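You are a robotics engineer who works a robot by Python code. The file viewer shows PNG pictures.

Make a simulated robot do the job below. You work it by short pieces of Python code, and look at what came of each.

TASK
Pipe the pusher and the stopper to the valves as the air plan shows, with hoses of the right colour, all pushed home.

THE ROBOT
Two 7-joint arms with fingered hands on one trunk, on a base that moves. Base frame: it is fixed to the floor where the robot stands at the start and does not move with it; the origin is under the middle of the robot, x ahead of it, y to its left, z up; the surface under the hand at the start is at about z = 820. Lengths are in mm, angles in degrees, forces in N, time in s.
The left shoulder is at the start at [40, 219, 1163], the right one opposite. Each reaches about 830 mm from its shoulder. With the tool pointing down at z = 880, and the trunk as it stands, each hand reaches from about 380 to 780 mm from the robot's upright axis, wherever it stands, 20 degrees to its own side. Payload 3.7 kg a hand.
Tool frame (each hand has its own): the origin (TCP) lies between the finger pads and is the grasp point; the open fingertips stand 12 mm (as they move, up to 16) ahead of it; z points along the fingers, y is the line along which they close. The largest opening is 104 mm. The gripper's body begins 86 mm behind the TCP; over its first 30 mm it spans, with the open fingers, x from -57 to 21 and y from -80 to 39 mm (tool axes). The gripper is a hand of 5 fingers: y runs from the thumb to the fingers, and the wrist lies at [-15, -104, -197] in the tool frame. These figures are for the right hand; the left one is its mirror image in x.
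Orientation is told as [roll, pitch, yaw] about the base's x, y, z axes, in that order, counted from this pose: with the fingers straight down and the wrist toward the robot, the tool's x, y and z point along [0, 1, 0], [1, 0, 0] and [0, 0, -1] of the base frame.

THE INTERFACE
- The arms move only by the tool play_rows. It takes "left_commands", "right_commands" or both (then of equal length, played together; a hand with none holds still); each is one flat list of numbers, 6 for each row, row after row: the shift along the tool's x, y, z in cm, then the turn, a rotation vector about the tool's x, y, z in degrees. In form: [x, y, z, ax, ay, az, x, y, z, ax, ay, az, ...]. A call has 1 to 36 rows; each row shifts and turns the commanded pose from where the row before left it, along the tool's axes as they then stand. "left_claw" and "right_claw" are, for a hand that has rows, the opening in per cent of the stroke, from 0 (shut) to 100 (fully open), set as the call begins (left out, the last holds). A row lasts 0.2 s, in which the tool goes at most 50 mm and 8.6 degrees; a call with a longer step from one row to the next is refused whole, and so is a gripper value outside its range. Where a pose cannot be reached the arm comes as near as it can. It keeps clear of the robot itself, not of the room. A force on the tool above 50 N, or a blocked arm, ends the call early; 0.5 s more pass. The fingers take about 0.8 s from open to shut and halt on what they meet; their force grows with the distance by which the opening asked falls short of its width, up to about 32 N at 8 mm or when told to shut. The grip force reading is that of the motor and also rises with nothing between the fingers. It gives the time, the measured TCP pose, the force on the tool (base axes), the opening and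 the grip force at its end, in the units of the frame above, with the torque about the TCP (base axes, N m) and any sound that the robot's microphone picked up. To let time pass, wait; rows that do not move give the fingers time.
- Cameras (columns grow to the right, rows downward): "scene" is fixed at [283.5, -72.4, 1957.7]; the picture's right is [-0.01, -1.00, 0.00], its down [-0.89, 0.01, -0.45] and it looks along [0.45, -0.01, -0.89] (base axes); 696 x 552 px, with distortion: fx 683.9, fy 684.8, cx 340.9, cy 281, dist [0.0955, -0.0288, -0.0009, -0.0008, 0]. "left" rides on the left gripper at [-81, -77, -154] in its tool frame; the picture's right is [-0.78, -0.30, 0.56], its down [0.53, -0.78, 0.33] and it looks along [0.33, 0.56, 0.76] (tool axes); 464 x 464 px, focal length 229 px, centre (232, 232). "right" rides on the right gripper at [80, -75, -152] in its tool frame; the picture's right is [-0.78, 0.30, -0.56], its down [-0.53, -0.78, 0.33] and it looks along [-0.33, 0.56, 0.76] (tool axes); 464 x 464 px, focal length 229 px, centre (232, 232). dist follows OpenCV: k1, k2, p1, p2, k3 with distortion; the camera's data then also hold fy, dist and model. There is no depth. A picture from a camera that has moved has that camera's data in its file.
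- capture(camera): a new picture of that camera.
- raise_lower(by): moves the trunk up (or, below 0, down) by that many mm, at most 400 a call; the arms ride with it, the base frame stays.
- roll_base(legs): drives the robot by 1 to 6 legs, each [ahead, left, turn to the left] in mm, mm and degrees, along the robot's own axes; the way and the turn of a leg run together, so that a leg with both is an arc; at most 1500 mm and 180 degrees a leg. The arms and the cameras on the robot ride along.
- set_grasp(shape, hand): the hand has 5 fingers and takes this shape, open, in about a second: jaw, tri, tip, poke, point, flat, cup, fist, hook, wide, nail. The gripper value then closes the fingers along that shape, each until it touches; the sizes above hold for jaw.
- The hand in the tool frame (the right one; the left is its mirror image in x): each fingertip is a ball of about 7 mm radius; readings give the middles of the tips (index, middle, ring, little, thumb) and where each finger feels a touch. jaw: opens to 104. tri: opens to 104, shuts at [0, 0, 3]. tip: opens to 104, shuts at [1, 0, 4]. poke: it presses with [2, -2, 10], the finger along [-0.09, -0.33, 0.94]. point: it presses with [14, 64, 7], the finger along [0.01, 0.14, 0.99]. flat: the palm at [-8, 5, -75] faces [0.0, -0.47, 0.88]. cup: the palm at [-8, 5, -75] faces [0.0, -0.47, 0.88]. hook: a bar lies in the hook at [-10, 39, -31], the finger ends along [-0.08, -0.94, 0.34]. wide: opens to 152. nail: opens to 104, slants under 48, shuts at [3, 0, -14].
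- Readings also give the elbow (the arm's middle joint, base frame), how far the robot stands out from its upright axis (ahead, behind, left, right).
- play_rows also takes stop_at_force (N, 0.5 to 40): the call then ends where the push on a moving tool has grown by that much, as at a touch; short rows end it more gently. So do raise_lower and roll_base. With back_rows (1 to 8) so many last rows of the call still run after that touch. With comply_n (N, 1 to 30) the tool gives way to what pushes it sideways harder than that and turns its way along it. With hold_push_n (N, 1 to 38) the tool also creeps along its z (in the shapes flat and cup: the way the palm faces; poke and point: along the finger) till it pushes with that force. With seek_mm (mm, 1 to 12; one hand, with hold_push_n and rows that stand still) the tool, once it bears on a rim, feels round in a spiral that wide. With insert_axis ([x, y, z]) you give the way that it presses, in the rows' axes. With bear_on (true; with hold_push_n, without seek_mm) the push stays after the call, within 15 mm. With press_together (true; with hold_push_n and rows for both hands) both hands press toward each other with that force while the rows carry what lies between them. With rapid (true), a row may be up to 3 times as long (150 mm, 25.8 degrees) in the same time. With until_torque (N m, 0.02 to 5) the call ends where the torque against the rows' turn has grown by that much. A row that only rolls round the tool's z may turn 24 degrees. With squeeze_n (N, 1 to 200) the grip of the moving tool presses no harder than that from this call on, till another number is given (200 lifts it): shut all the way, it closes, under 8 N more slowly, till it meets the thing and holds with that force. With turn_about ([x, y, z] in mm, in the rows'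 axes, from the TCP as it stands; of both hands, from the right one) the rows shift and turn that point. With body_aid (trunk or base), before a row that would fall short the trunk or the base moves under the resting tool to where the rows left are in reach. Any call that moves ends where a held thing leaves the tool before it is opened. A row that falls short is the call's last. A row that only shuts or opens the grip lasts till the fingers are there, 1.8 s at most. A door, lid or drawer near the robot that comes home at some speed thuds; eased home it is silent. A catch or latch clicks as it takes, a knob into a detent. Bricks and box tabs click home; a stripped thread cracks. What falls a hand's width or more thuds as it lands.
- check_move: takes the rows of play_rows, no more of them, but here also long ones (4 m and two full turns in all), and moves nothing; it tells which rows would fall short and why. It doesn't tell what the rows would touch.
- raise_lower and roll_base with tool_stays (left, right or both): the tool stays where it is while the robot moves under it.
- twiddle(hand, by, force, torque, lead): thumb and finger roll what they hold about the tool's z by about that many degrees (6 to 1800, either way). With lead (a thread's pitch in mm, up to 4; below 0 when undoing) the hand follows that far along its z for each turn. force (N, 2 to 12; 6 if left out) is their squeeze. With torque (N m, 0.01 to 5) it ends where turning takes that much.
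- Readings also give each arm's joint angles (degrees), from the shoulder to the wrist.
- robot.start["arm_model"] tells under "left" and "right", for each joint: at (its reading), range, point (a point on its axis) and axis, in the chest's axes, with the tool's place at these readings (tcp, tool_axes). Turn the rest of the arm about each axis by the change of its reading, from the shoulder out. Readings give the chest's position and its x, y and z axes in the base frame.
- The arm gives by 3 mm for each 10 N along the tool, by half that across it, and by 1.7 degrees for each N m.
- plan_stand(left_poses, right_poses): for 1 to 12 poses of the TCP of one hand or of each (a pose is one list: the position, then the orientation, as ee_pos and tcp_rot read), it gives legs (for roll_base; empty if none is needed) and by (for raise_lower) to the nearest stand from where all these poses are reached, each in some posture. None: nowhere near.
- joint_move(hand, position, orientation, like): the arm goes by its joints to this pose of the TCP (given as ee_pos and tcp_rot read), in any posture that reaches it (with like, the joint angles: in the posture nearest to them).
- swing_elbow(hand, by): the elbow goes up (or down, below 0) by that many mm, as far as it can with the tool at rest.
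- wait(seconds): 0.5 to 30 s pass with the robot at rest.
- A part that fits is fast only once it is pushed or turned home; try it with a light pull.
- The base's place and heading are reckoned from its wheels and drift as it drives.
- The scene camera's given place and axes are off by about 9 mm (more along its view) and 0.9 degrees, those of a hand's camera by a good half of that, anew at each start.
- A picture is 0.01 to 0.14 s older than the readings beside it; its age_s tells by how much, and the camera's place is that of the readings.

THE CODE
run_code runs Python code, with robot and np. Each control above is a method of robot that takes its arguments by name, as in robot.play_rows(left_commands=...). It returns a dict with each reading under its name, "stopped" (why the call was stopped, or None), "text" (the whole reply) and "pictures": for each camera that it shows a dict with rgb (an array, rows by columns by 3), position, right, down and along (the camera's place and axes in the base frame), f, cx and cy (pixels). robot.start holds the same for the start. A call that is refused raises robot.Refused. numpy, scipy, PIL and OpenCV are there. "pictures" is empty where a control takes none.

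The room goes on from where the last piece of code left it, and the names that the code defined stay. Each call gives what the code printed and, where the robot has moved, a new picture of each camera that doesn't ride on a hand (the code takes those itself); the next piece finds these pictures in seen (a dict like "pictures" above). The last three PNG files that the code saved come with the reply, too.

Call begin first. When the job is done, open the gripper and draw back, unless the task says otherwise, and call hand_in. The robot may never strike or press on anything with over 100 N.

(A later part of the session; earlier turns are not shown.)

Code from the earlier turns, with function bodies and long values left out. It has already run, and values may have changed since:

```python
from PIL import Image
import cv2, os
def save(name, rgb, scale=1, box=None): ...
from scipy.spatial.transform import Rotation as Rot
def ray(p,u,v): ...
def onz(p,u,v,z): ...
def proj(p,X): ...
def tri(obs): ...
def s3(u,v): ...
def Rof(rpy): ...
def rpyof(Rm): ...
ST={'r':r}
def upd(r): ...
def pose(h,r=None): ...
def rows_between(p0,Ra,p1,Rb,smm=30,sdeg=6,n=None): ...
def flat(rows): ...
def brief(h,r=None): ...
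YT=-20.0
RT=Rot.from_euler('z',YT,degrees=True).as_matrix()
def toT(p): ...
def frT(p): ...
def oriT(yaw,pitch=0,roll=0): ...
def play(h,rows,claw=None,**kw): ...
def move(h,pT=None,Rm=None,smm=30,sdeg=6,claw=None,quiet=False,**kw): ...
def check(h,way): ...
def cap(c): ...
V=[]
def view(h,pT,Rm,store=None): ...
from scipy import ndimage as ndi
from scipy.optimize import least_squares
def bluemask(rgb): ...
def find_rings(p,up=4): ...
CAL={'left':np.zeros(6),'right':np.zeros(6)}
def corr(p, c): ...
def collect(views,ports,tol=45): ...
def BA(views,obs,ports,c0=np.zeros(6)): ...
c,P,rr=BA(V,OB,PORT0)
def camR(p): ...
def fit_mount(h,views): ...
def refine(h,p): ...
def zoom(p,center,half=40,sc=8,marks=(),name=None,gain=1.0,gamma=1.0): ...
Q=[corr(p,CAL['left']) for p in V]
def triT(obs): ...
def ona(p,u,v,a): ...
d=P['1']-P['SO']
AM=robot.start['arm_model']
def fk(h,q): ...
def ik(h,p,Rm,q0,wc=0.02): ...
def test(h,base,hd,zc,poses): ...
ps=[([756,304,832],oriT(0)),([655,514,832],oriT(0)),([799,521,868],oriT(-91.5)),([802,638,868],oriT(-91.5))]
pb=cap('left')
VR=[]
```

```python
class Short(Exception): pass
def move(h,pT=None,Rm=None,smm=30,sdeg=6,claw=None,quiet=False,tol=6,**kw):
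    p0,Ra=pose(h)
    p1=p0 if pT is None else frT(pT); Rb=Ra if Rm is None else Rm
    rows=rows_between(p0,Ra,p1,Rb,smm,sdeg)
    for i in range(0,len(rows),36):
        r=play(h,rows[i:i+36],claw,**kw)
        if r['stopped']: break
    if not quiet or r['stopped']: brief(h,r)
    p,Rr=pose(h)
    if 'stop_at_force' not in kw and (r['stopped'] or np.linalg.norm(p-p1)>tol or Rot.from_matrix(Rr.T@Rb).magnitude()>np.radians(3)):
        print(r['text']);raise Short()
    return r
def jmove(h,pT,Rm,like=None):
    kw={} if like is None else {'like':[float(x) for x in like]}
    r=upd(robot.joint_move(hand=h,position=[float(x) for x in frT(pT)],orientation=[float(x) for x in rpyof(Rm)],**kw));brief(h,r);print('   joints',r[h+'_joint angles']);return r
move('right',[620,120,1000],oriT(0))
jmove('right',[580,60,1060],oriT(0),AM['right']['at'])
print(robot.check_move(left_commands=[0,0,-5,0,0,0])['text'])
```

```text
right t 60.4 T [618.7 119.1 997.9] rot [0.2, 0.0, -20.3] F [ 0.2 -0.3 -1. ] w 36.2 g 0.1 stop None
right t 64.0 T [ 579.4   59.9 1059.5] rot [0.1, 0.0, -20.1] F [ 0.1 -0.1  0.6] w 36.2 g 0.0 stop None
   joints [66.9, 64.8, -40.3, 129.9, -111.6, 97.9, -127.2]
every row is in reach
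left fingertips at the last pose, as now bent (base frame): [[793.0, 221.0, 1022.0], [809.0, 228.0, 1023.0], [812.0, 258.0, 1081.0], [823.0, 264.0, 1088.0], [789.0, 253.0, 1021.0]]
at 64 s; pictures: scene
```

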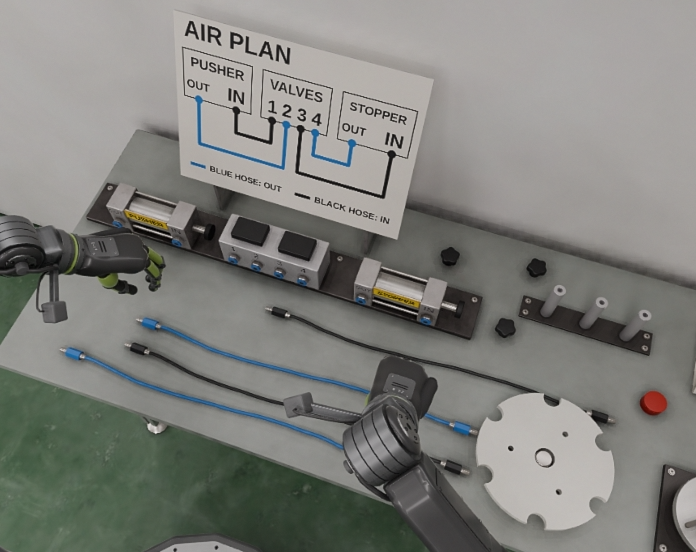

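```python
move('left',[640,495,1030])
jmove('left',[600,560,1080],oriT(0),AM['left']['at'])
move('left',[590,560,1060],oriT(0,25))
pb=cap('left');save('l.png',pb['rgb'],2)
move('left',[580,600,1080],oriT(0,0))
fit_mount('right',VR)
for p in VR: refine('right',p)
for p in V: refine('left',p)
PORT={k:np.array([808.4+(b-322)*np.tan(np.radians(1.5)),b,863.8]) for k,b in dict(PO=637,PI=522,SO=166,SI=51).items()}
for k in '1234': PORT[k]=P[k].copy()
OL=collect(V,PORT,40);OR=collect(VR,PORT,30)
def BA2(sets,ports):
    ks=sorted(set(o[1] for s in sets for o in s[1]));n=6*len(sets)
    def res(x):
        P={k:x[n+3*i:n+3+3*i] for i,k in enumerate(ks)};rr=[];pr=[]
        for j,(views,obs) in enumerate(sets):
            c=x[6*j:6*j+6];Q=[corr(p,c) for p in views]
            rr+=[proj(Q[i],frT(P[k]))-[u,v] for i,k,u,v in obs];pr+=[c[:3]/7*.3,c[3:]/.5*.3]
        return np.concatenate(rr+pr+[(P[k]-ports[k])*1e-2 for k in ks])
    s=least_squares(res,np.concatenate([np.zeros(n)]+[np.array(ports[k],float) for k in ks]),loss='soft_l1')
    m=sum(len(s_[1]) for s_ in sets)
    return s.x[:n].reshape(-1,6),{k:s.x[n+3*i:n+3+3*i] for i,k in enumerate(ks)},s.fun[:2*m].reshape(-1,2)
cs,P2,rr=BA2([(V,OL),(VR,OR)],PORT)
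print(cs);[print(k,v) for k,v in P2.items()];print(np.sqrt((rr**2).mean()))
for o,e in zip(OL+OR,rr): print(o[:2],e,end='; ')
```

```text
left t 65.2 T [ 641.   496.4 1029. ] rot [1.6, -4.4, -68.3] F [-1.2 -0.   0. ] w 15.0 g 0.0 stop None
left t 69.0 T [ 600.   560.4 1079.6] rot [0.0, 0.0, -19.9] F [ 0.1  0.8 -0.1] w 15.0 g 0.1 stop None
   joints [81.8, 60.2, -54.7, 126.0, 69.6, -97.7, 58.1]
left t 70.5 T [ 590.2  560.5 1060. ] rot [0.2, 25.0, -20.1] F [ 0.1  0.  -0.2] w 15.0 g 0.1 stop None
left t 72.0 T [ 578.6  600.7 1079.7] rot [-0.2, 0.0, -19.7] F [-0.2 -0.1 -0.3] w 15.0 g 0.1 stop None
[[-0.78 -0.53 -0.33]
 [ 0.3  -0.78  0.56]
 [-0.56  0.33  0.76]] [  80.14  -75.23 -150.78]
[[  1.02   7.18  11.63   0.22  -0.72   0.03]
 [  3.76 -10.75 -10.62  -0.25  -0.14   0.64]]
1 [809.88 412.91 863.57]
2 [809.14 367.91 863.76]
3 [808.83 322.98 863.69]
4 [808.09 278.1  863.83]
PI [810.53 524.94 863.63]
PO [806.36 641.33 869.72]
SI [801.69  50.87 865.03]
SO [806.75 165.68 863.61]
0.4421192850934711
(0, '4') [ 0.6  -0.52]; (0, '3') [ 0.52 -0.56]; (0, '2') [ 0.58 -0.5 ]; (0, '1') [ 0.45 -0.37]; (1, '4') [-0.41  0.21]; (1, '3') [-0.32  0.16]; (1, '2') [-0.24  0.12]; (1, '1') [-0.1   0.16]; (2, '1') [-0.15 -0.06]; (2, '2') [-0.06  0.08]; (2, '3') [-0.02  0.03]; (3, 'SO') [0.2  0.09]; (3, '4') [-0.    0.01]; (3, '3') [ 0.04 -0.01]; (3, '2') [-0.01  0.01]; (4, 'SI') [0. 0.]; (4, 'SO') [-0.12 -0.16]; (4, '4') [-0.3  -0.13]; (4, '3') [-0.29 -0.15]; (4, 'PI') [ 0.07 -0.45]; (5, 'SO') [-0.66 -0.19]; (6, '2') [0.03 0.15]; (6, '1') [ 0.19 -0.06]; (7, 'SO') [0.17 0.42]; (7, '4') [0.14 0.26]; (7, '3') [0.19 0.16]; (7, '2') [0.23 0.07]; (7, 'PO') [ 0.32 -0.38]; (8, 'SO') [-0.11  0.44]; (8, '4') [-0.26  0.36]; (8, '3') [-0.24  0.38]; (8, '2') [-0.17  0.35]; (8, 'PO') [-0.33  0.37]; (0, '1') [0.59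 0.21]; (0, '2') [0.38 0.1 ]; (0, '3') [0.13 0.03]; (0, '4') [-0.03  0.03]; (1, '1') [-0.18 -0.07]; (1, '2') [-0.12 -0.07]; (1, '3') [-0.14 -0.01]; (1, '4') [-0.13 -0.01]; (2, 'PI') [-1.51 -1.1 ]; (2, '1') [-0.96 -0.74]; (2, '2') [-0.73 -0.63]; (2, '3') [-0.6  -0.43]; (2, '4') [-0.45 -0.27]; (3, 'PI') [0.33 0.48]; (3, '1') [0.16 0.29]; (3, '2') [0.18 0.26]; (3, '3') [0.07 0.31]; (3, '4') [0.08 0.3 ]; (4, 'PI') [2.06 0.15]; (4, '1') [ 1.37 -0.07]; (4, '2') [ 1.3  -0.11]; (4, '3') [ 1.07 -0.06]; (4, '4') [ 1.02 -0.01]; (5, 'PI') [-0.61  0.3 ]; (5, '1') [-0.65  0.09]; (5, '2') [-0.57  0.09]; (5, '3') [-0.57  0.15]; (5, '4') [-0.5   0.12]; (6, 'PI') [-0.19 -0.33]; (6, '1') [ 0.11 -0.3 ]; (7, '2') [0.16 0.13]; (7, '3') [0.12 0.25]; (7, '4') [0.21 0.31];
at 72 s; pictures: scene, l.png
```

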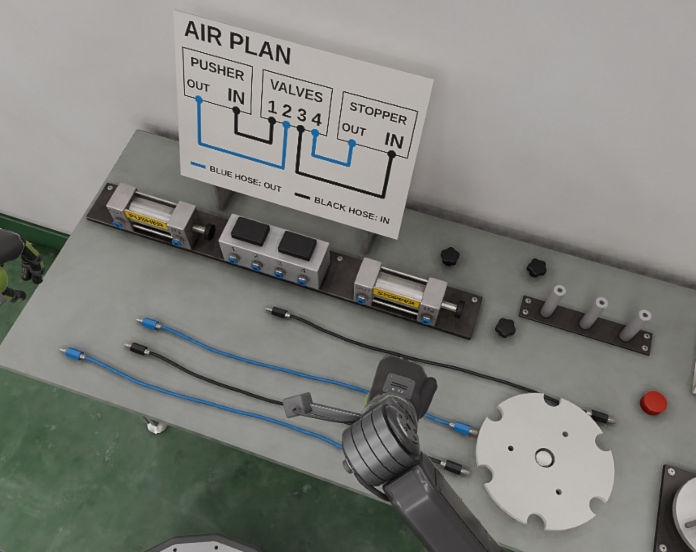

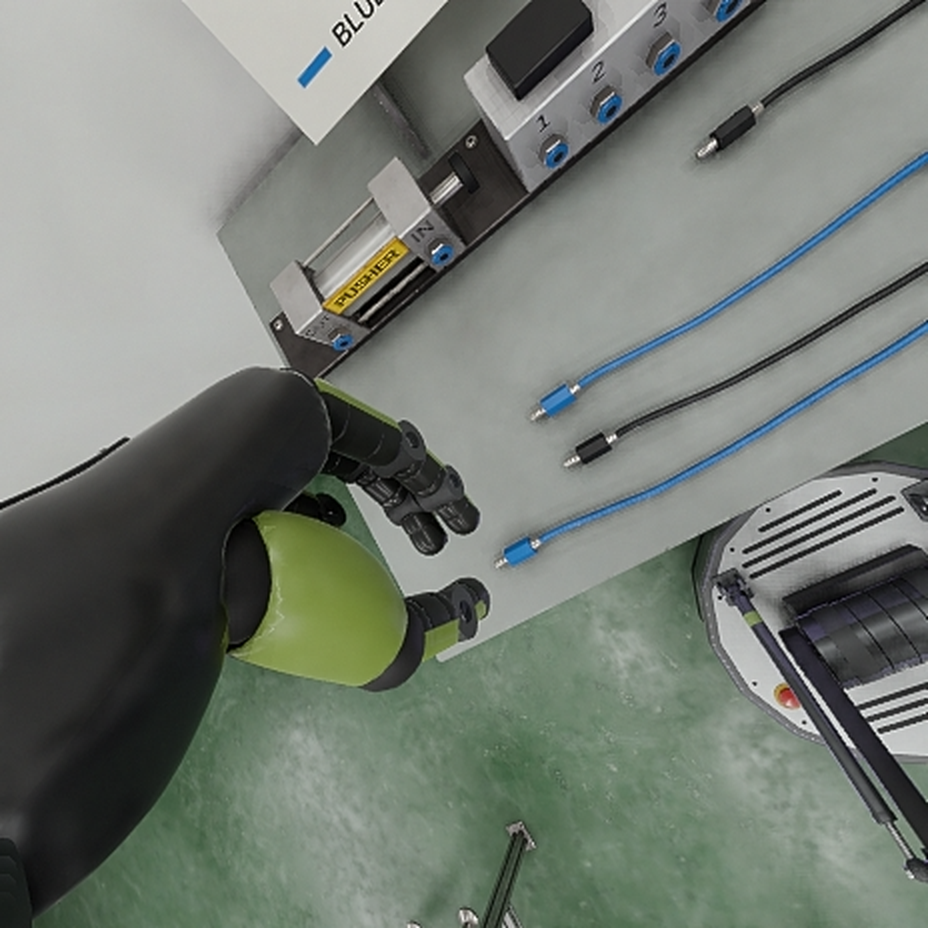

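```python
CAL['left']=cs[0];CAL['right']=cs[1]
r=play('right',[[0]*6]*4,15)
pr_=refine('right',cap('right'));print(r['right_fingertips'])
def tipmarks(h,p,cc,col):
    q=corr(p,cc);m=[]
    for t in np.array(ST['r'][h+'_fingertips'])[[0,1,4]]:
        X=p['tcp']+p['R']@t; m.append(('c',proj(q,X),7*229/np.linalg.norm(X-q['position']),col))
    return m
a=zoom(pr_,(242,278),50,8,tipmarks('right',pr_,np.zeros(6),'red')+tipmarks('right',pr_,CAL['right'],'lime'),gamma=0.6)
pl_=refine('left',cap('left'))
b=zoom(pl_,(222,278),50,8,tipmarks('left',pl_,CAL['left'],'lime'),gamma=0.6)
Image.fromarray(np.hstack([a,b])).save('z.png')
```

```text
[[7.4, 14.5, 3.1], [-8.6, 13.9, 3.9], [-25.7, -6.5, -54.1], [-37.5, -7.5, -62.1], [0.6, -15.4, 2.2]]
at 74 s; pictures: scene, z.png
```

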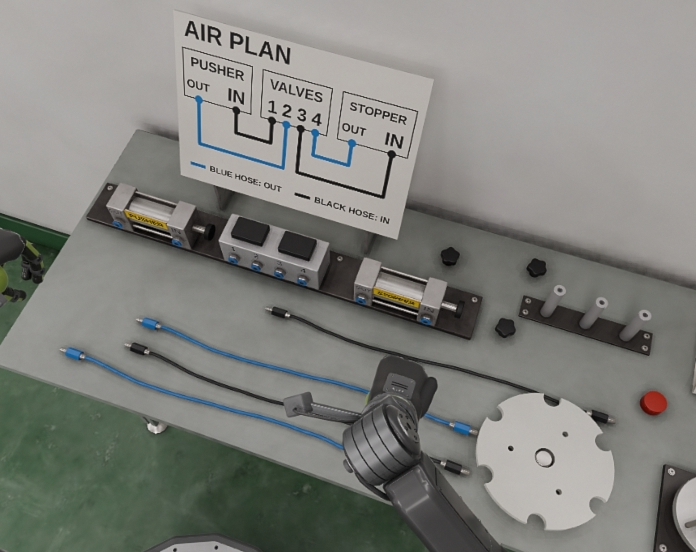

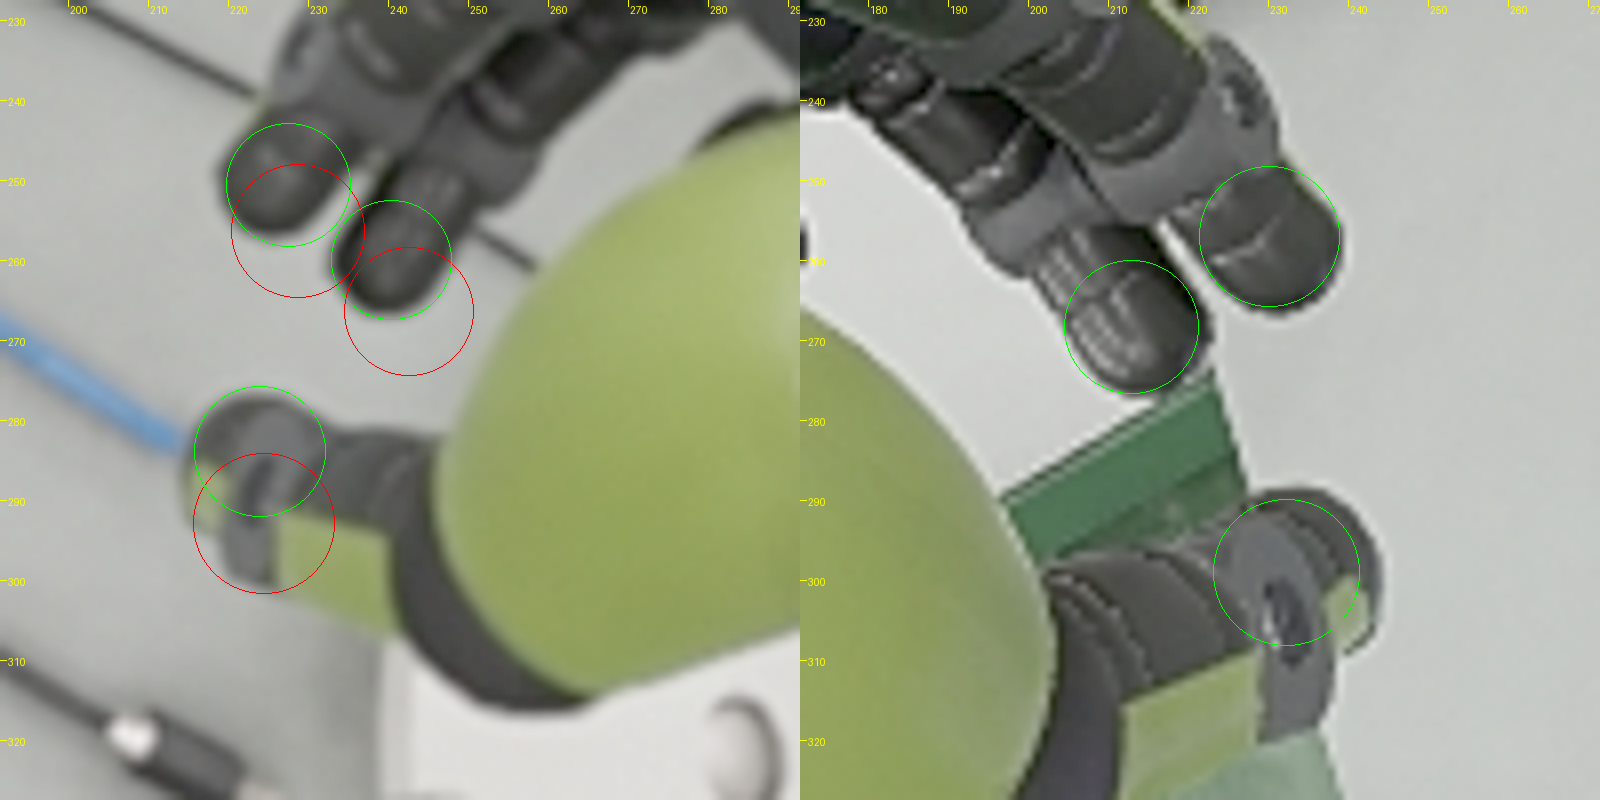

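```python
OFFS={'PO':295.5,'PI':179.5,'1':67.5,'2':22.5,'3':-22.5,'4':-67.5,'SO':-179.5,'SI':-295.5}
ROW=np.array([809.0,345.4,863.7,-0.7])  # a,b,z,yaw of the port row (T frame)
def ports(row=None):
    row=ROW if row is None else row
    y=np.radians(row[3]);d=np.array([-np.sin(y),np.cos(y),0])
    return {k:row[:3]+o*d for k,o in OFFS.items()}
def shot(h,store=None):
    upd(robot.wait(seconds=0.5))
    q=corr(refine(h,cap(h)),CAL[h]);q['h']=h
    if store is not None: store.append(q)
    return q
def localize(Qs,tol=25,wyaw=1.0,setit=True):
    global ROW
    obs=collect(Qs,ports(),tol);r0=ROW.copy()
    def res(x):
        PP=ports(x)
        return np.concatenate([proj(Qs[i],frT(PP[k]))-[u,v] for i,k,u,v in obs]+[[(x[2]-863.7)*1.0,(x[3]-r0[3])*wyaw]])
    s=least_squares(res,r0,loss='soft_l1')
    print('ROW',s.x,'change',s.x-r0,'rms',np.sqrt((s.fun**2).mean()),[(o[0],o[1]) for o in obs])
    if setit: ROW=s.x
    return s
def baseT():
    x,y,hd=ST['r']['robot x, y, heading'];return toT([x,y,0])[:2],hd-YT
def drive(a,b,hd=0,**kw):
    (a0,b0),h0=baseT();c,s_=np.cos(np.radians(h0)),np.sin(np.radians(h0));da,db=a-a0,b-b0
    legs=[[float(c*da+s_*db),float(-s_*da+c*db),0]]
    if abs(hd-h0)>1.5: legs.append([0,0,float(hd-h0)])
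    r=upd(robot.roll_base(legs=legs,**kw));print('base',baseT(),r['stopped']);return r
drive(160,740);drive(210,740)
r=upd(robot.raise_lower(by=25));print(r['chest position'])
Ws=[]
move('right',[680,420,940],oriT(0,-10),claw=40);shot('right',Ws)
move('right',[690,330,920],oriT(0,-15));shot('right',Ws)
move('right',[745,290,900],oriT(0));shot('right',Ws)
localize(Ws)
print(ST['r']['right_joint angles'])
save('r.png',np.hstack([v['rgb'] for v in Ws]),1.3)
```

```text
base (array([156.47, 730.26]), -0.6000000000000014) None
base (array([210.83, 737.06]), -0.6999999999999993) None
[451.9, 626.1, 1186.3]
right t 81.0 T [679.6 421.1 938.2] rot [0.0, -9.8, -19.9] F [-0.6  0.4  0. ] w 41.4 g 0.0 stop None
right t 82.9 T [688.8 326.7 921. ] rot [0.2, -15.4, -19.9] F [ 0.2 -0.7  1. ] w 41.4 g 0.1 stop None
right t 84.4 T [745.6 289.8 900.7] rot [0.2, 0.1, -20.3] F [-0.2  0.2 -0.4] w 41.4 g 0.2 stop None
ROW [808.94 343.03 864.1   -0.12] change [-0.06 -2.37  0.4   0.58] rms 0.9821393474514326 [(0, 'PO'), (0, 'PI'), (0, '1'), (1, 'PI'), (1, '1'), (1, '2'), (1, '3'), (2, '1'), (2, '2'), (2, '3')]
[46.3, 68.1, -48.0, 86.7, -114.3, 53.7, -164.3]
at 85 s; pictures: scene, r.png
```

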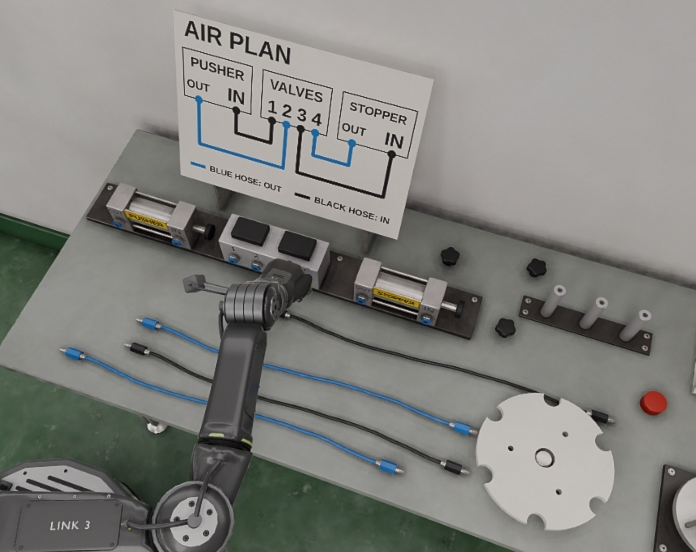

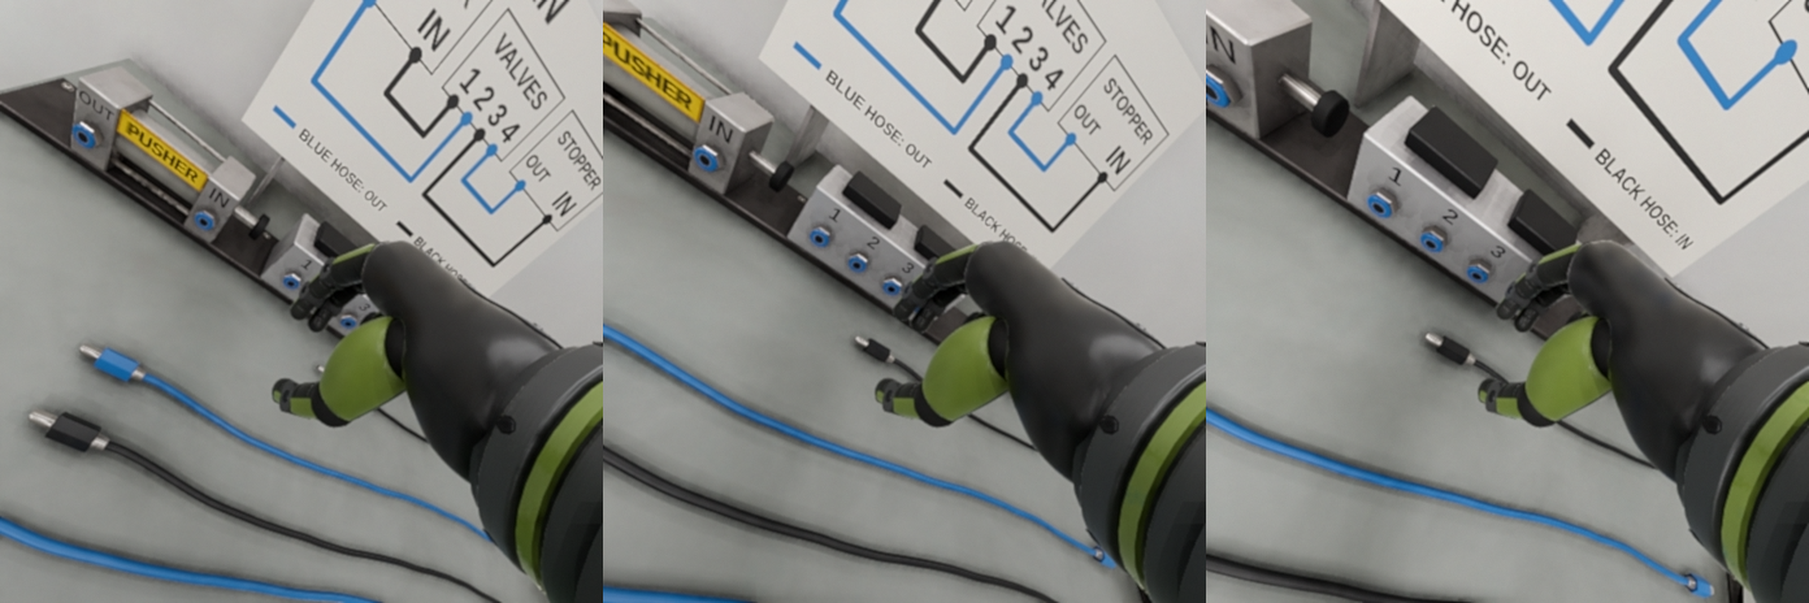

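```python
from scipy.spatial import ConvexHull
LB,RB,LS,RS=25.5,8.1,14.0,3.7
def plugR(yaw,pitch=0,roll=0):  # in T; x = toward the stem tip; pitch>0 = tip up
    return Rot.from_euler('ZYX',[yaw,-pitch,roll],degrees=True).as_matrix()
def hexpts(cT,Rp,lb=None,rb=None):
    lb=lb or LB;rb=rb or RB
    an=np.radians(np.arange(6)*60)
    L=np.array([[s*lb/2,rb*np.cos(a),rb*np.sin(a)] for s in (1,-1) for a in an])
    return (RT@(cT+L@Rp.T).T).T
def plugmarks(q,cT,Rp,col='red'):
    H=np.array([proj(q,X) for X in hexpts(cT,Rp)]);m=[]
    hv=ConvexHull(H).vertices;m.append(('l',list(H[list(hv)+[hv[0]]]),col))
    an=np.linspace(0,2*np.pi,16)
    Sx=np.array([proj(q,frT(cT+Rp@np.array([x,r*np.cos(a),r*np.sin(a)]))) for x,r in ((LB/2,RS),(LB/2+LS-1.5,RS),(LB/2+LS,RS-1.2)) for a in an])
    hv=ConvexHull(Sx).vertices;m.append(('l',list(Sx[list(hv)+[hv[0]]]),'cyan'))
    return m
def body_contour(q,cT,colour,up=4):
    uv=proj(q,frT(cT));rad=229/((frT(cT)-q['position'])@q['along'])
    im=cv2.resize(q['rgb'],None,fx=up,fy=up,interpolation=cv2.INTER_CUBIC).astype(float)
    u,v=int((uv[0]+.5)*up),int((uv[1]+.5)*up);hf=int(32*rad*up)
    v0,u0=max(v-hf,0),max(u-hf,0);f=im[v0:v+hf,u0:u+hf]
    if colour=='blue': g=f[...,2]-f[...,0];th=np.percentile(g,97)*0.5+np.median(g)*0.5
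    else: g=-f.max(2);th=np.percentile(g,96)*0.55+np.median(g)*0.45
    m=g>th;k=max(3,int(2.2*rad*up))
    m=cv2.morphologyEx(m.astype(np.uint8),cv2.MORPH_OPEN,cv2.getStructuringElement(cv2.MORPH_ELLIPSE,(k,k)))
    dt=ndi.distance_transform_edt(m);yy,xx=np.mgrid[:m.shape[0],:m.shape[1]]
    sc=dt-0.15*np.hypot(xx+u0-u,yy+v0-v);j=np.unravel_index(np.argmax(sc),m.shape)
    lab,n=ndi.label(m);c=(lab==lab[j]).astype(np.uint8)
    ct=max(cv2.findContours(c,cv2.RETR_EXTERNAL,cv2.CHAIN_APPROX_NONE)[0],key=len)[:,0]
    hull=cv2.convexHull(ct).astype(np.float32)
    ct=np.array([x for x in ct[::2] if abs(cv2.pointPolygonTest(hull,(float(x[0]),float(x[1])),True))<1.5])
    return (ct+[u0,v0]+.5)/up-.5
def sd(H,pts):
    eq=ConvexHull(H).equations;return (pts@eq[:,:2].T+eq[:,2]).max(1)
def fit_plug(Qs,a,b,yaw,colour,z=827.2,free_z=False,dims=False,show='z.png'):
    Cs=[body_contour(q,np.array([a,b,z]),colour) for q in Qs]
    c0=np.mean([toT(onz(q,*C.mean(0),z)) for q,C in zip(Qs,Cs)],0)
    def res(x):
        cT=np.array([x[0],x[1],x[3]]);Rp=plugR(x[2],x[6])
        return np.concatenate([sd(np.array([proj(q,X) for X in hexpts(cT,Rp,x[4],x[5])]),C)/np.sqrt(len(C)/30) for q,C in zip(Qs,Cs)]+[[(x[3]-z)*(0.05 if free_z else 30),(x[4]-LB)*(0.01 if dims else 1),(x[5]-RB)*(.01 if dims else 3),x[6]*(0.05 if free_z else 5)]])
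    s=least_squares(res,[c0[0],c0[1],yaw,z,LB,RB,0],loss='soft_l1',f_scale=0.5);x=s.x
    print('plug a,b,yaw,z,L,R,pitch',x,'rms',round(np.sqrt((s.fun**2).mean()),2))
    cT=np.array([x[0],x[1],x[3]])
    if show: Image.fromarray(np.hstack([zoom(q,proj(q,frT(cT)),40,6,plugmarks(q,cT,plugR(x[2],x[6])),gamma=.7) for q in Qs])).save(show)
    return cT,x[2]
Q=[corr(p,CAL['left']) for p in V]
fit_plug([Q[1],Q[2],Q[3]],755,304,90,'black',free_z=True,dims=True,show='z2.png')
pA=fit_plug(Ws[1:],755,302,90,'black')
fit_plug(Ws[2:],755,302,90,'black',show=None)
```

```text
plug a,b,yaw,z,L,R,pitch [757.09 301.44  93.39 824.43  49.51   8.8    5.09] rms 0.76
plug a,b,yaw,z,L,R,pitch [754.85 305.75  89.92 827.2   31.81   8.98   0.  ] rms 0.65
plug a,b,yaw,z,L,R,pitch [755.44 305.66  89.32 827.2   31.42   8.96   0.  ] rms 0.74
at 85 s; pictures: z2.png, z.png
```

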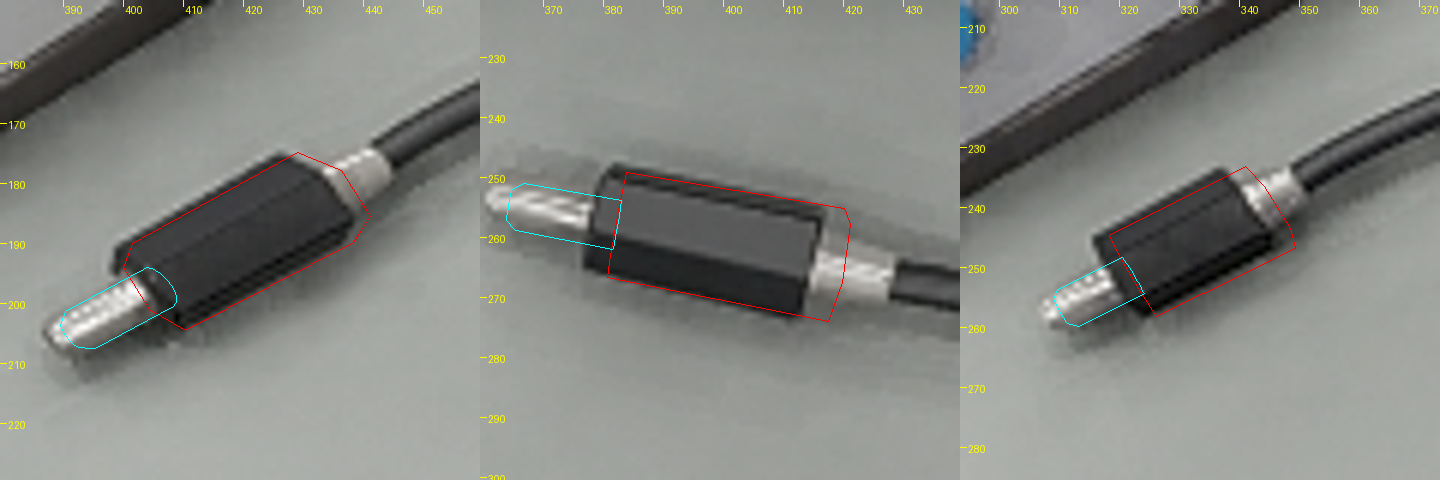

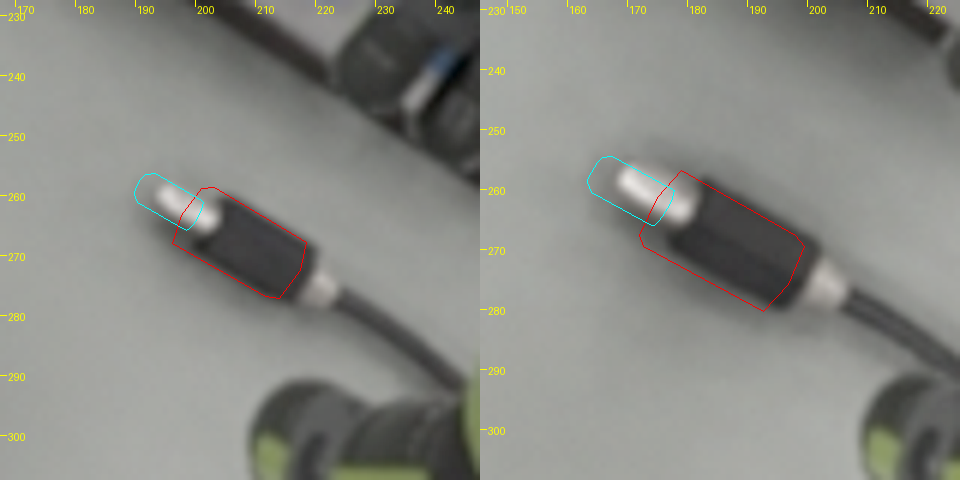

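```python
DIRS=np.array([[np.cos(a),np.sin(a)] for a in np.linspace(0,2*np.pi,48,endpoint=False)])
def body_contour(q,cT,colour,up=4):
    uv=proj(q,frT(cT));rad=229/((frT(cT)-q['position'])@q['along'])
    im=cv2.resize(q['rgb'],None,fx=up,fy=up,interpolation=cv2.INTER_CUBIC).astype(float)
    u,v=int((uv[0]+.5)*up),int((uv[1]+.5)*up);hf=int(32*rad*up)
    v0,u0=max(v-hf,0),max(u-hf,0);f=im[v0:v+hf,u0:u+hf]
    if colour=='blue': g=f[...,2]-f[...,0];th=np.percentile(g,97)*0.42+np.median(g)*0.58
    else: g=-f.max(2);th=-np.median(f.max(2))*0.62
    m=g>th;k=max(3,int(1.5*rad*up))
    m=cv2.morphologyEx(m.astype(np.uint8),cv2.MORPH_OPEN,cv2.getStructuringElement(cv2.MORPH_ELLIPSE,(k,k)))
    dt=ndi.distance_transform_edt(m);yy,xx=np.mgrid[:m.shape[0],:m.shape[1]]
    sc=dt-0.15*np.hypot(xx+u0-u,yy+v0-v);j=np.unravel_index(np.argmax(sc),m.shape)
    lab,n=ndi.label(m);c=(lab==lab[j]).astype(np.uint8)
    ct=max(cv2.findContours(c,cv2.RETR_EXTERNAL,cv2.CHAIN_APPROX_NONE)[0],key=len)[:,0]
    return (cv2.convexHull(ct)[:,0]+[u0,v0]+.5)/up-.5
def fit_plug(Qs,a,b,yaw,colour,z=827.2,free_z=False,dims=False,show='z.png'):
    Cs=[body_contour(q,np.array([a,b,z]),colour) for q in Qs]
    c0=np.mean([toT(onz(q,*C.mean(0),z)) for q,C in zip(Qs,Cs)],0)
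    def res(x):
        cT=np.array([x[0],x[1],x[3]]);Rp=plugR(x[2],x[6])
        return np.concatenate([(np.array([proj(q,X) for X in hexpts(cT,Rp,x[4],x[5])])@DIRS.T).max(0)-(C@DIRS.T).max(0) for q,C in zip(Qs,Cs)]+[[(x[3]-z)*(0.05 if free_z else 30),(x[4]-LB)*(0.01 if dims else 1),(x[5]-RB)*(.01 if dims else 3),x[6]*(0.05 if free_z else 5)]])
    s=least_squares(res,[c0[0],c0[1],yaw,z,LB,RB,0],loss='soft_l1',f_scale=0.5);x=s.x
    print('plug a,b,yaw,z,L,R,pitch',x,'rms',round(np.sqrt((s.fun**2).mean()),2))
    cT=np.array([x[0],x[1],x[3]])
    if show: Image.fromarray(np.hstack([zoom(q,proj(q,frT(cT)),40,6,plugmarks(q,cT,plugR(x[2],x[6]))+[('l',list(C)+[C[0]],'lime')],gamma=.7) for q,C in zip(Qs,Cs)])).save(show)
    return cT,x[2]
fit_plug([Q[1],Q[2],Q[3]],755,304,90,'black',free_z=True,dims=True,show='z2.png')
fit_plug([Q[0],Q[1]],655,514,90,'blue',dims=True,show='z3.png')
pA=fit_plug(Ws[1:],755,302,90,'black')
fit_plug(Ws[2:],755,302,90,'black',show=None)
```

```text
plug a,b,yaw,z,L,R,pitch [756.67 301.73  83.83 823.18  46.01   6.65 -10.85] rms 3.21
plug a,b,yaw,z,L,R,pitch [661.7  516.46  88.05 827.2   21.11   8.42  -0.  ] rms 0.4
plug a,b,yaw,z,L,R,pitch [754.19 304.68  94.57 827.2   31.65   7.97   0.02] rms 1.51
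plug a,b,yaw,z,L,R,pitch [754.79 304.87  95.94 827.2   31.02   8.14   0.01] rms 1.39
at 85 s; pictures: z2.png, z3.png, z.png
```

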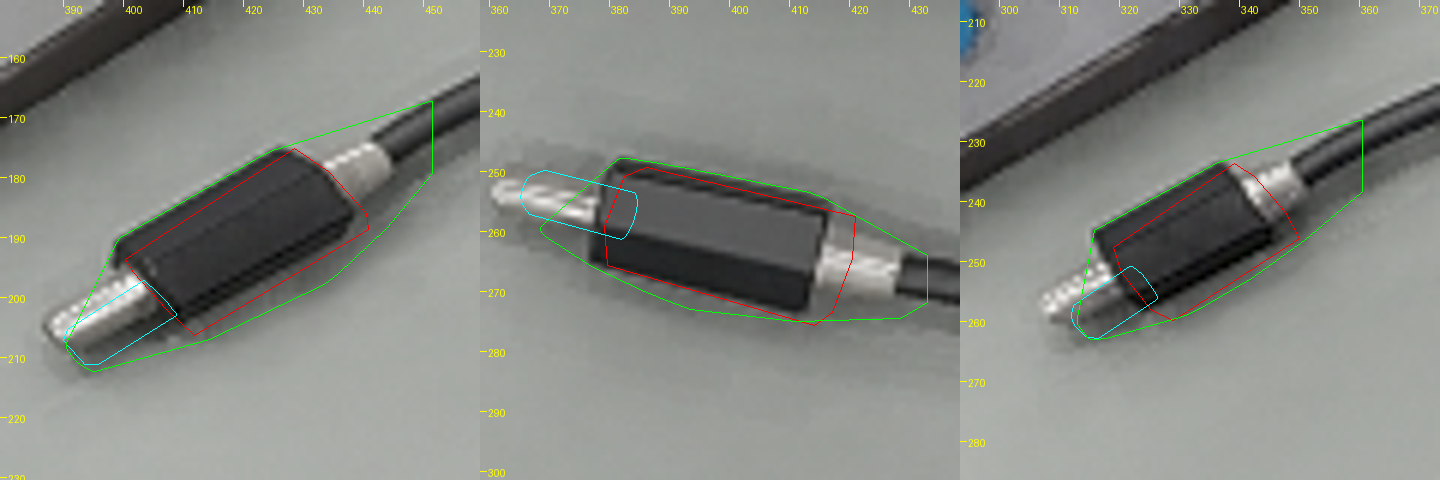

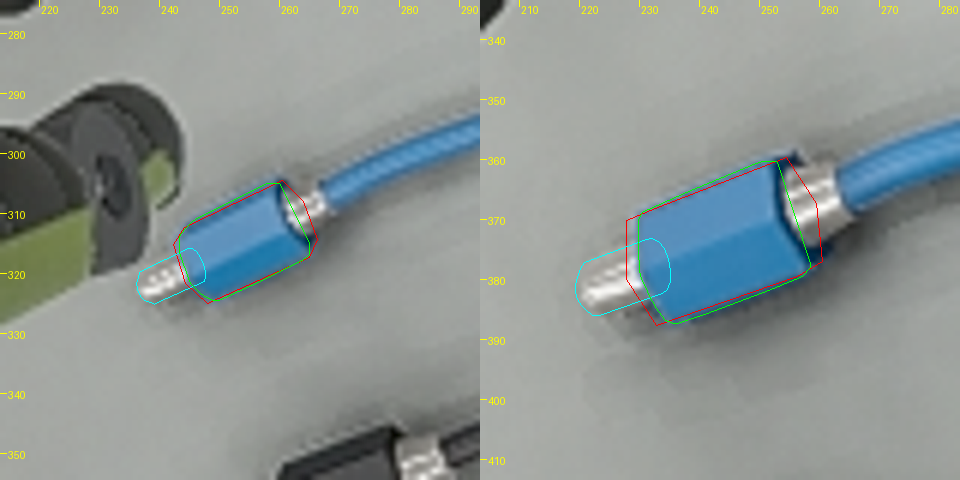

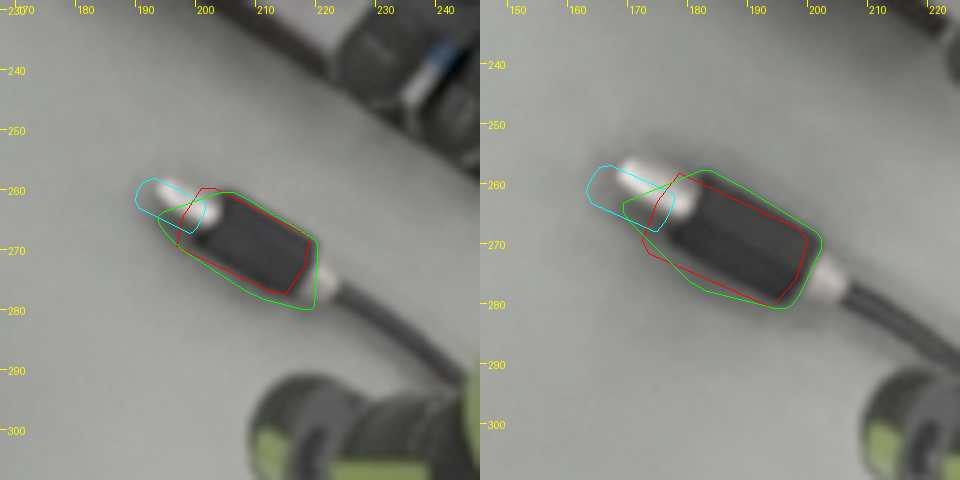

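```python
def body_contour(q,cT,colour,up=4):
    uv=proj(q,frT(cT));rad=229/((frT(cT)-q['position'])@q['along'])
    im=cv2.resize(q['rgb'],None,fx=up,fy=up,interpolation=cv2.INTER_CUBIC).astype(float)
    u,v=int((uv[0]+.5)*up),int((uv[1]+.5)*up);hf=int(32*rad*up)
    v0,u0=max(v-hf,0),max(u-hf,0);f=im[v0:v+hf,u0:u+hf]
    if colour=='blue': g=(f[...,2]-f[...,0])/(f[...,2]+30);th=0.2
    else: g=-f.max(2);th=-np.median(f.max(2))*0.40
    m=g>th;k=max(3,int(1.5*rad*up))
    m=cv2.morphologyEx(m.astype(np.uint8),cv2.MORPH_OPEN,cv2.getStructuringElement(cv2.MORPH_ELLIPSE,(k,k)))
    dt=ndi.distance_transform_edt(m);yy,xx=np.mgrid[:m.shape[0],:m.shape[1]]
    sc=dt-0.15*np.hypot(xx+u0-u,yy+v0-v);j=np.unravel_index(np.argmax(sc),m.shape)
    lab,n=ndi.label(m);c=(lab==lab[j]).astype(np.uint8)
    ct=max(cv2.findContours(c,cv2.RETR_EXTERNAL,cv2.CHAIN_APPROX_NONE)[0],key=len)[:,0]
    return (cv2.convexHull(ct)[:,0]+[u0,v0]+.5)/up-.5
fit_plug([Q[1],Q[2],Q[3]],755,304,90,'black',free_z=True,dims=True,show='z2.png')
fit_plug([Q[0],Q[1],Q[8]],660,514,90,'blue',dims=True,free_z=True,show='z3.png')
pA=fit_plug(Ws[1:],755,302,90,'black')
fit_plug(Ws[2:],755,302,90,'black',show=None)
```

```text
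plug a,b,yaw,z,L,R,pitch [755.44 305.01  89.64 825.29  28.55   7.29   0.81] rms 3.79
plug a,b,yaw,z,L,R,pitch [661.46 515.25  85.84 827.21  24.97   8.77  -5.57] rms 0.48
plug a,b,yaw,z,L,R,pitch [755.43 301.95  90.54 827.2   24.16   7.46   0.  ] rms 0.54
plug a,b,yaw,z,L,R,pitch [755.9  302.02  90.6  827.2   24.1    7.54   0.  ] rms 0.37
at 85 s; pictures: z2.png, z3.png, z.png
```

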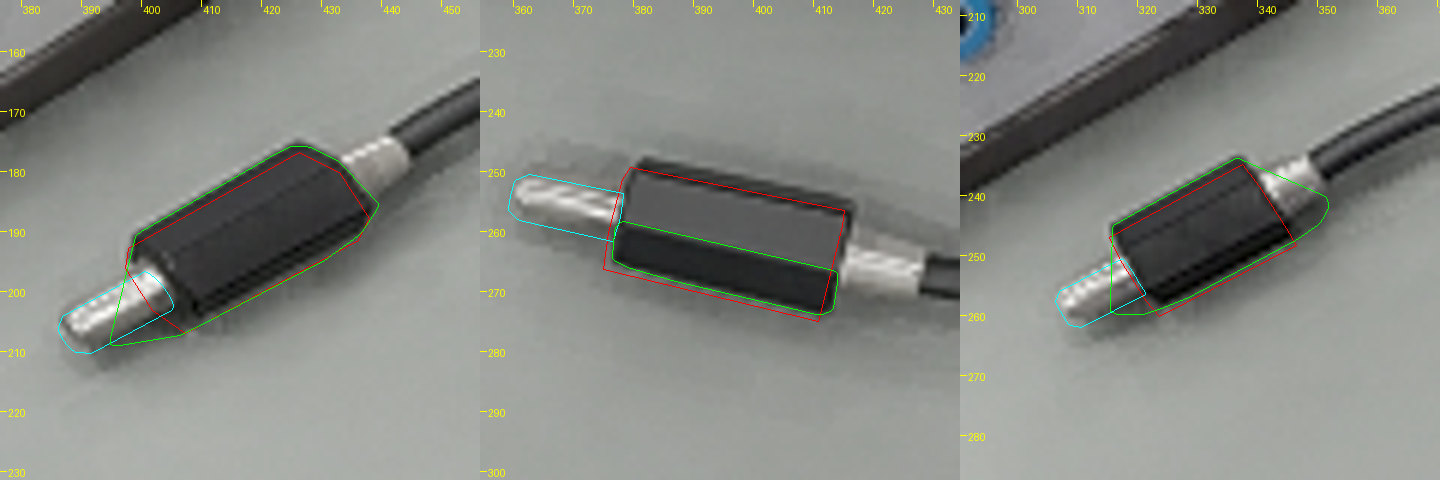

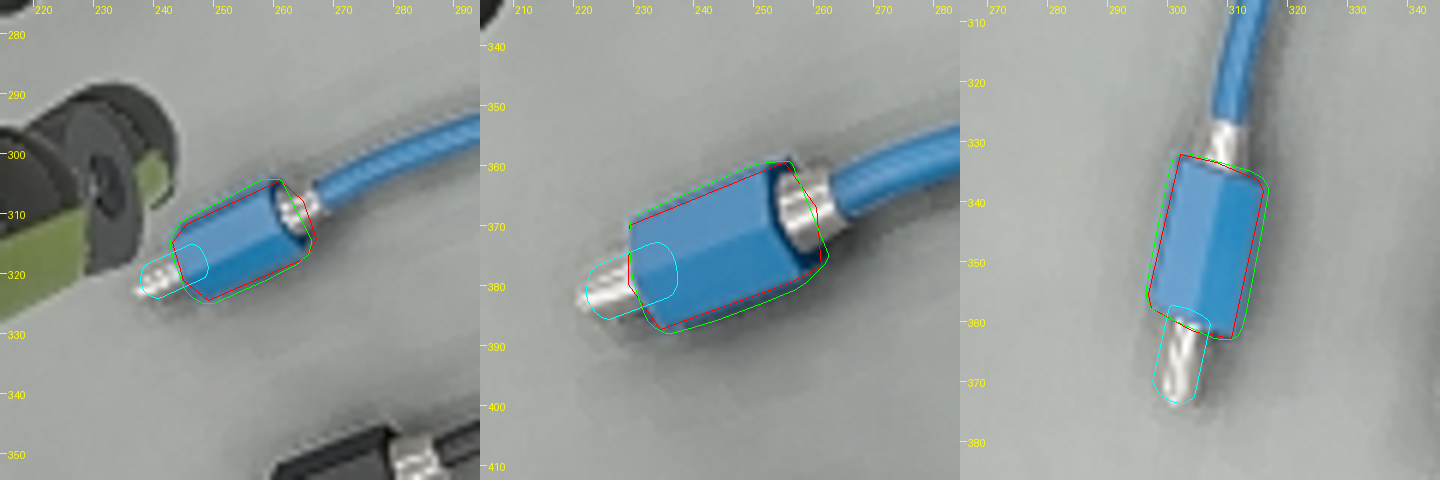

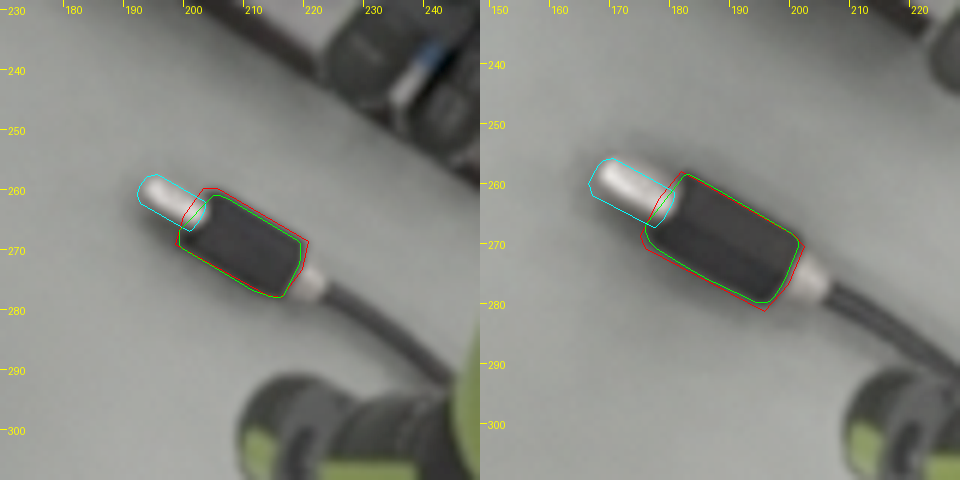

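```python
LB=25.0
def ontool(q,u,v,axis,val):
    o,d=ray(q,u,v);o=q['R'].T@(o-q['tcp']);d=q['R'].T@d
    return o+d*(val-o[axis])/d[axis]
q=corr(pl_,CAL['left'])
for uv in [(239,256),(231,243),(223,232),(212,217),(205,210),(185,202),(160,189),(135,184)]: print('index',uv,ontool(q,*uv,0,-9.4))
for uv in [(244,300),(238,318),(205,333),(190,345),(150,340)]: print('thumb',uv,ontool(q,*uv,0,0))
move('right',[754,300,890],oriT(0),claw=25)
q=shot('right');pA=fit_plug([q],755,302,90,'black');save('r.png',q['rgb'],2);print(ST['r']['right_fingertips'])
```

```text
index (239, 256) [-9.4  21.5  21.28]
index (231, 243) [-9.4  33.18 14.9 ]
index (223, 232) [-9.4  42.17  7.04]
index (212, 217) [-9.4  54.19 -3.71]
index (205, 210) [ -9.4   57.93 -11.87]
index (185, 202) [ -9.4   51.56 -37.64]
index (160, 189) [ -9.4   48.72 -61.76]
index (135, 184) [ -9.4   38.96 -81.36]
thumb (244, 300) [  0.   -14.78  21.27]
thumb (238, 318) [  0.   -30.21   2.99]
thumb (205, 333) [  0.   -40.37 -36.92]
thumb (190, 345) [  0.   -45.99 -50.31]
thumb (150, 340) [  0.   -43.12 -73.38]
right t 85.6 T [753.4 300.4 888.9] rot [-0.1, 0.1, -20.2] F [-0.1  0.4  0. ] w 28.9 g 0.1 stop None
plug a,b,yaw,z,L,R,pitch [754.56 301.2   91.04 827.2   24.71   7.54   0.  ] rms 0.39
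[[8.2, 20.4, 3.5], [-9.2, 19.5, 4.9], [-25.7, -6.5, -54.1], [-35.6, -8.5, -62.2], [-0.2, -19.4, 2.7]]
at 86 s; pictures: scene, z.png, r.png
```

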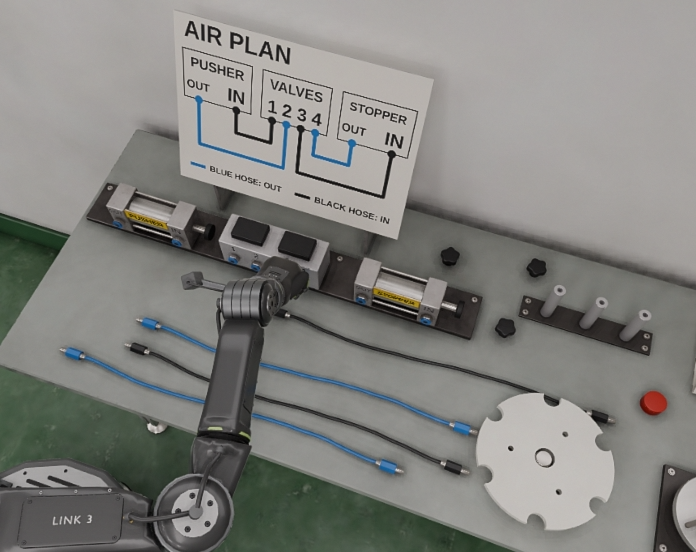

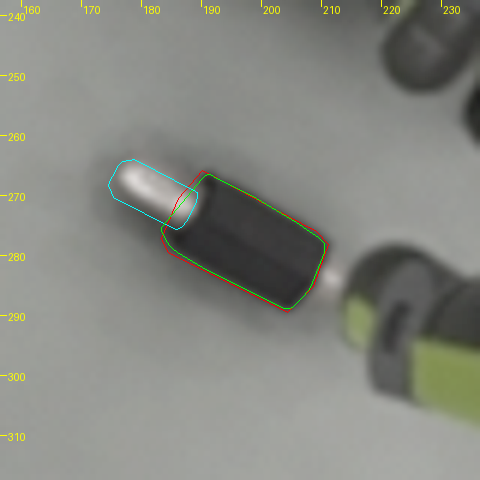

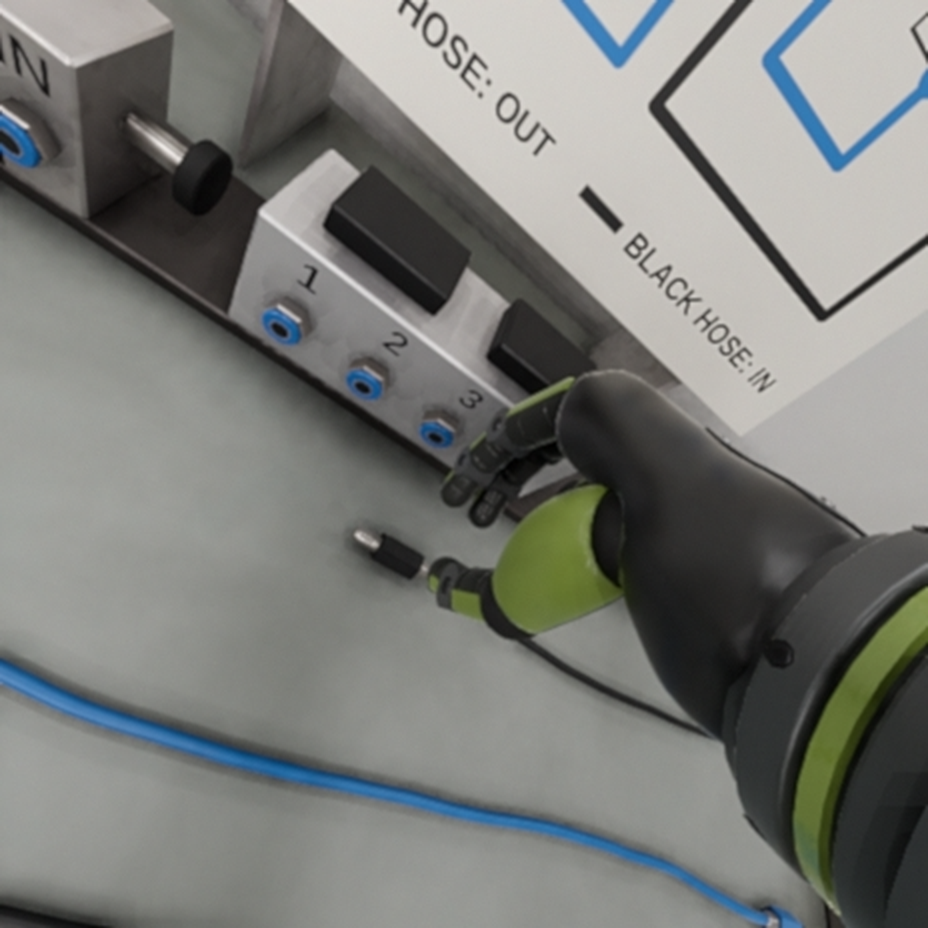

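```python
cT,yw=pA
ax=plugR(yw)[:,0]
g=cT-0.3*ax
Rg=oriT(yw-90)
r=move('right',[g[0],g[1],850],Rg,smm=8,stop_at_force=3)
q=shot('right');brief('right')
if not r['stopped']:
    pA=fit_plug([q],*cT[:2],yw,'black',show=None)
print(toT(q['tcp']))
zoom(q,(232,260),70,6,plugmarks(q,cT,plugR(yw)),'z.png',gamma=.7);
```

```text
right t 88.1 T [755.5 301.4 850.6] rot [0.1, -0.1, -18.7] F [-0.5  0.   0.1] w 24.0 g 0.1 stop None
right t 88.6 T [755.4 301.3 850.8] rot [0.1, -0.2, -18.7] F [-0.2 -0.3  0.3] w 24.0 g 0.2 stop None
plug a,b,yaw,z,L,R,pitch [755.51 302.37  94.99 827.2   24.25   7.2    0.  ] rms 0.68
[754.41 301.77 851.54]
at 89 s; pictures: scene, z.png
```

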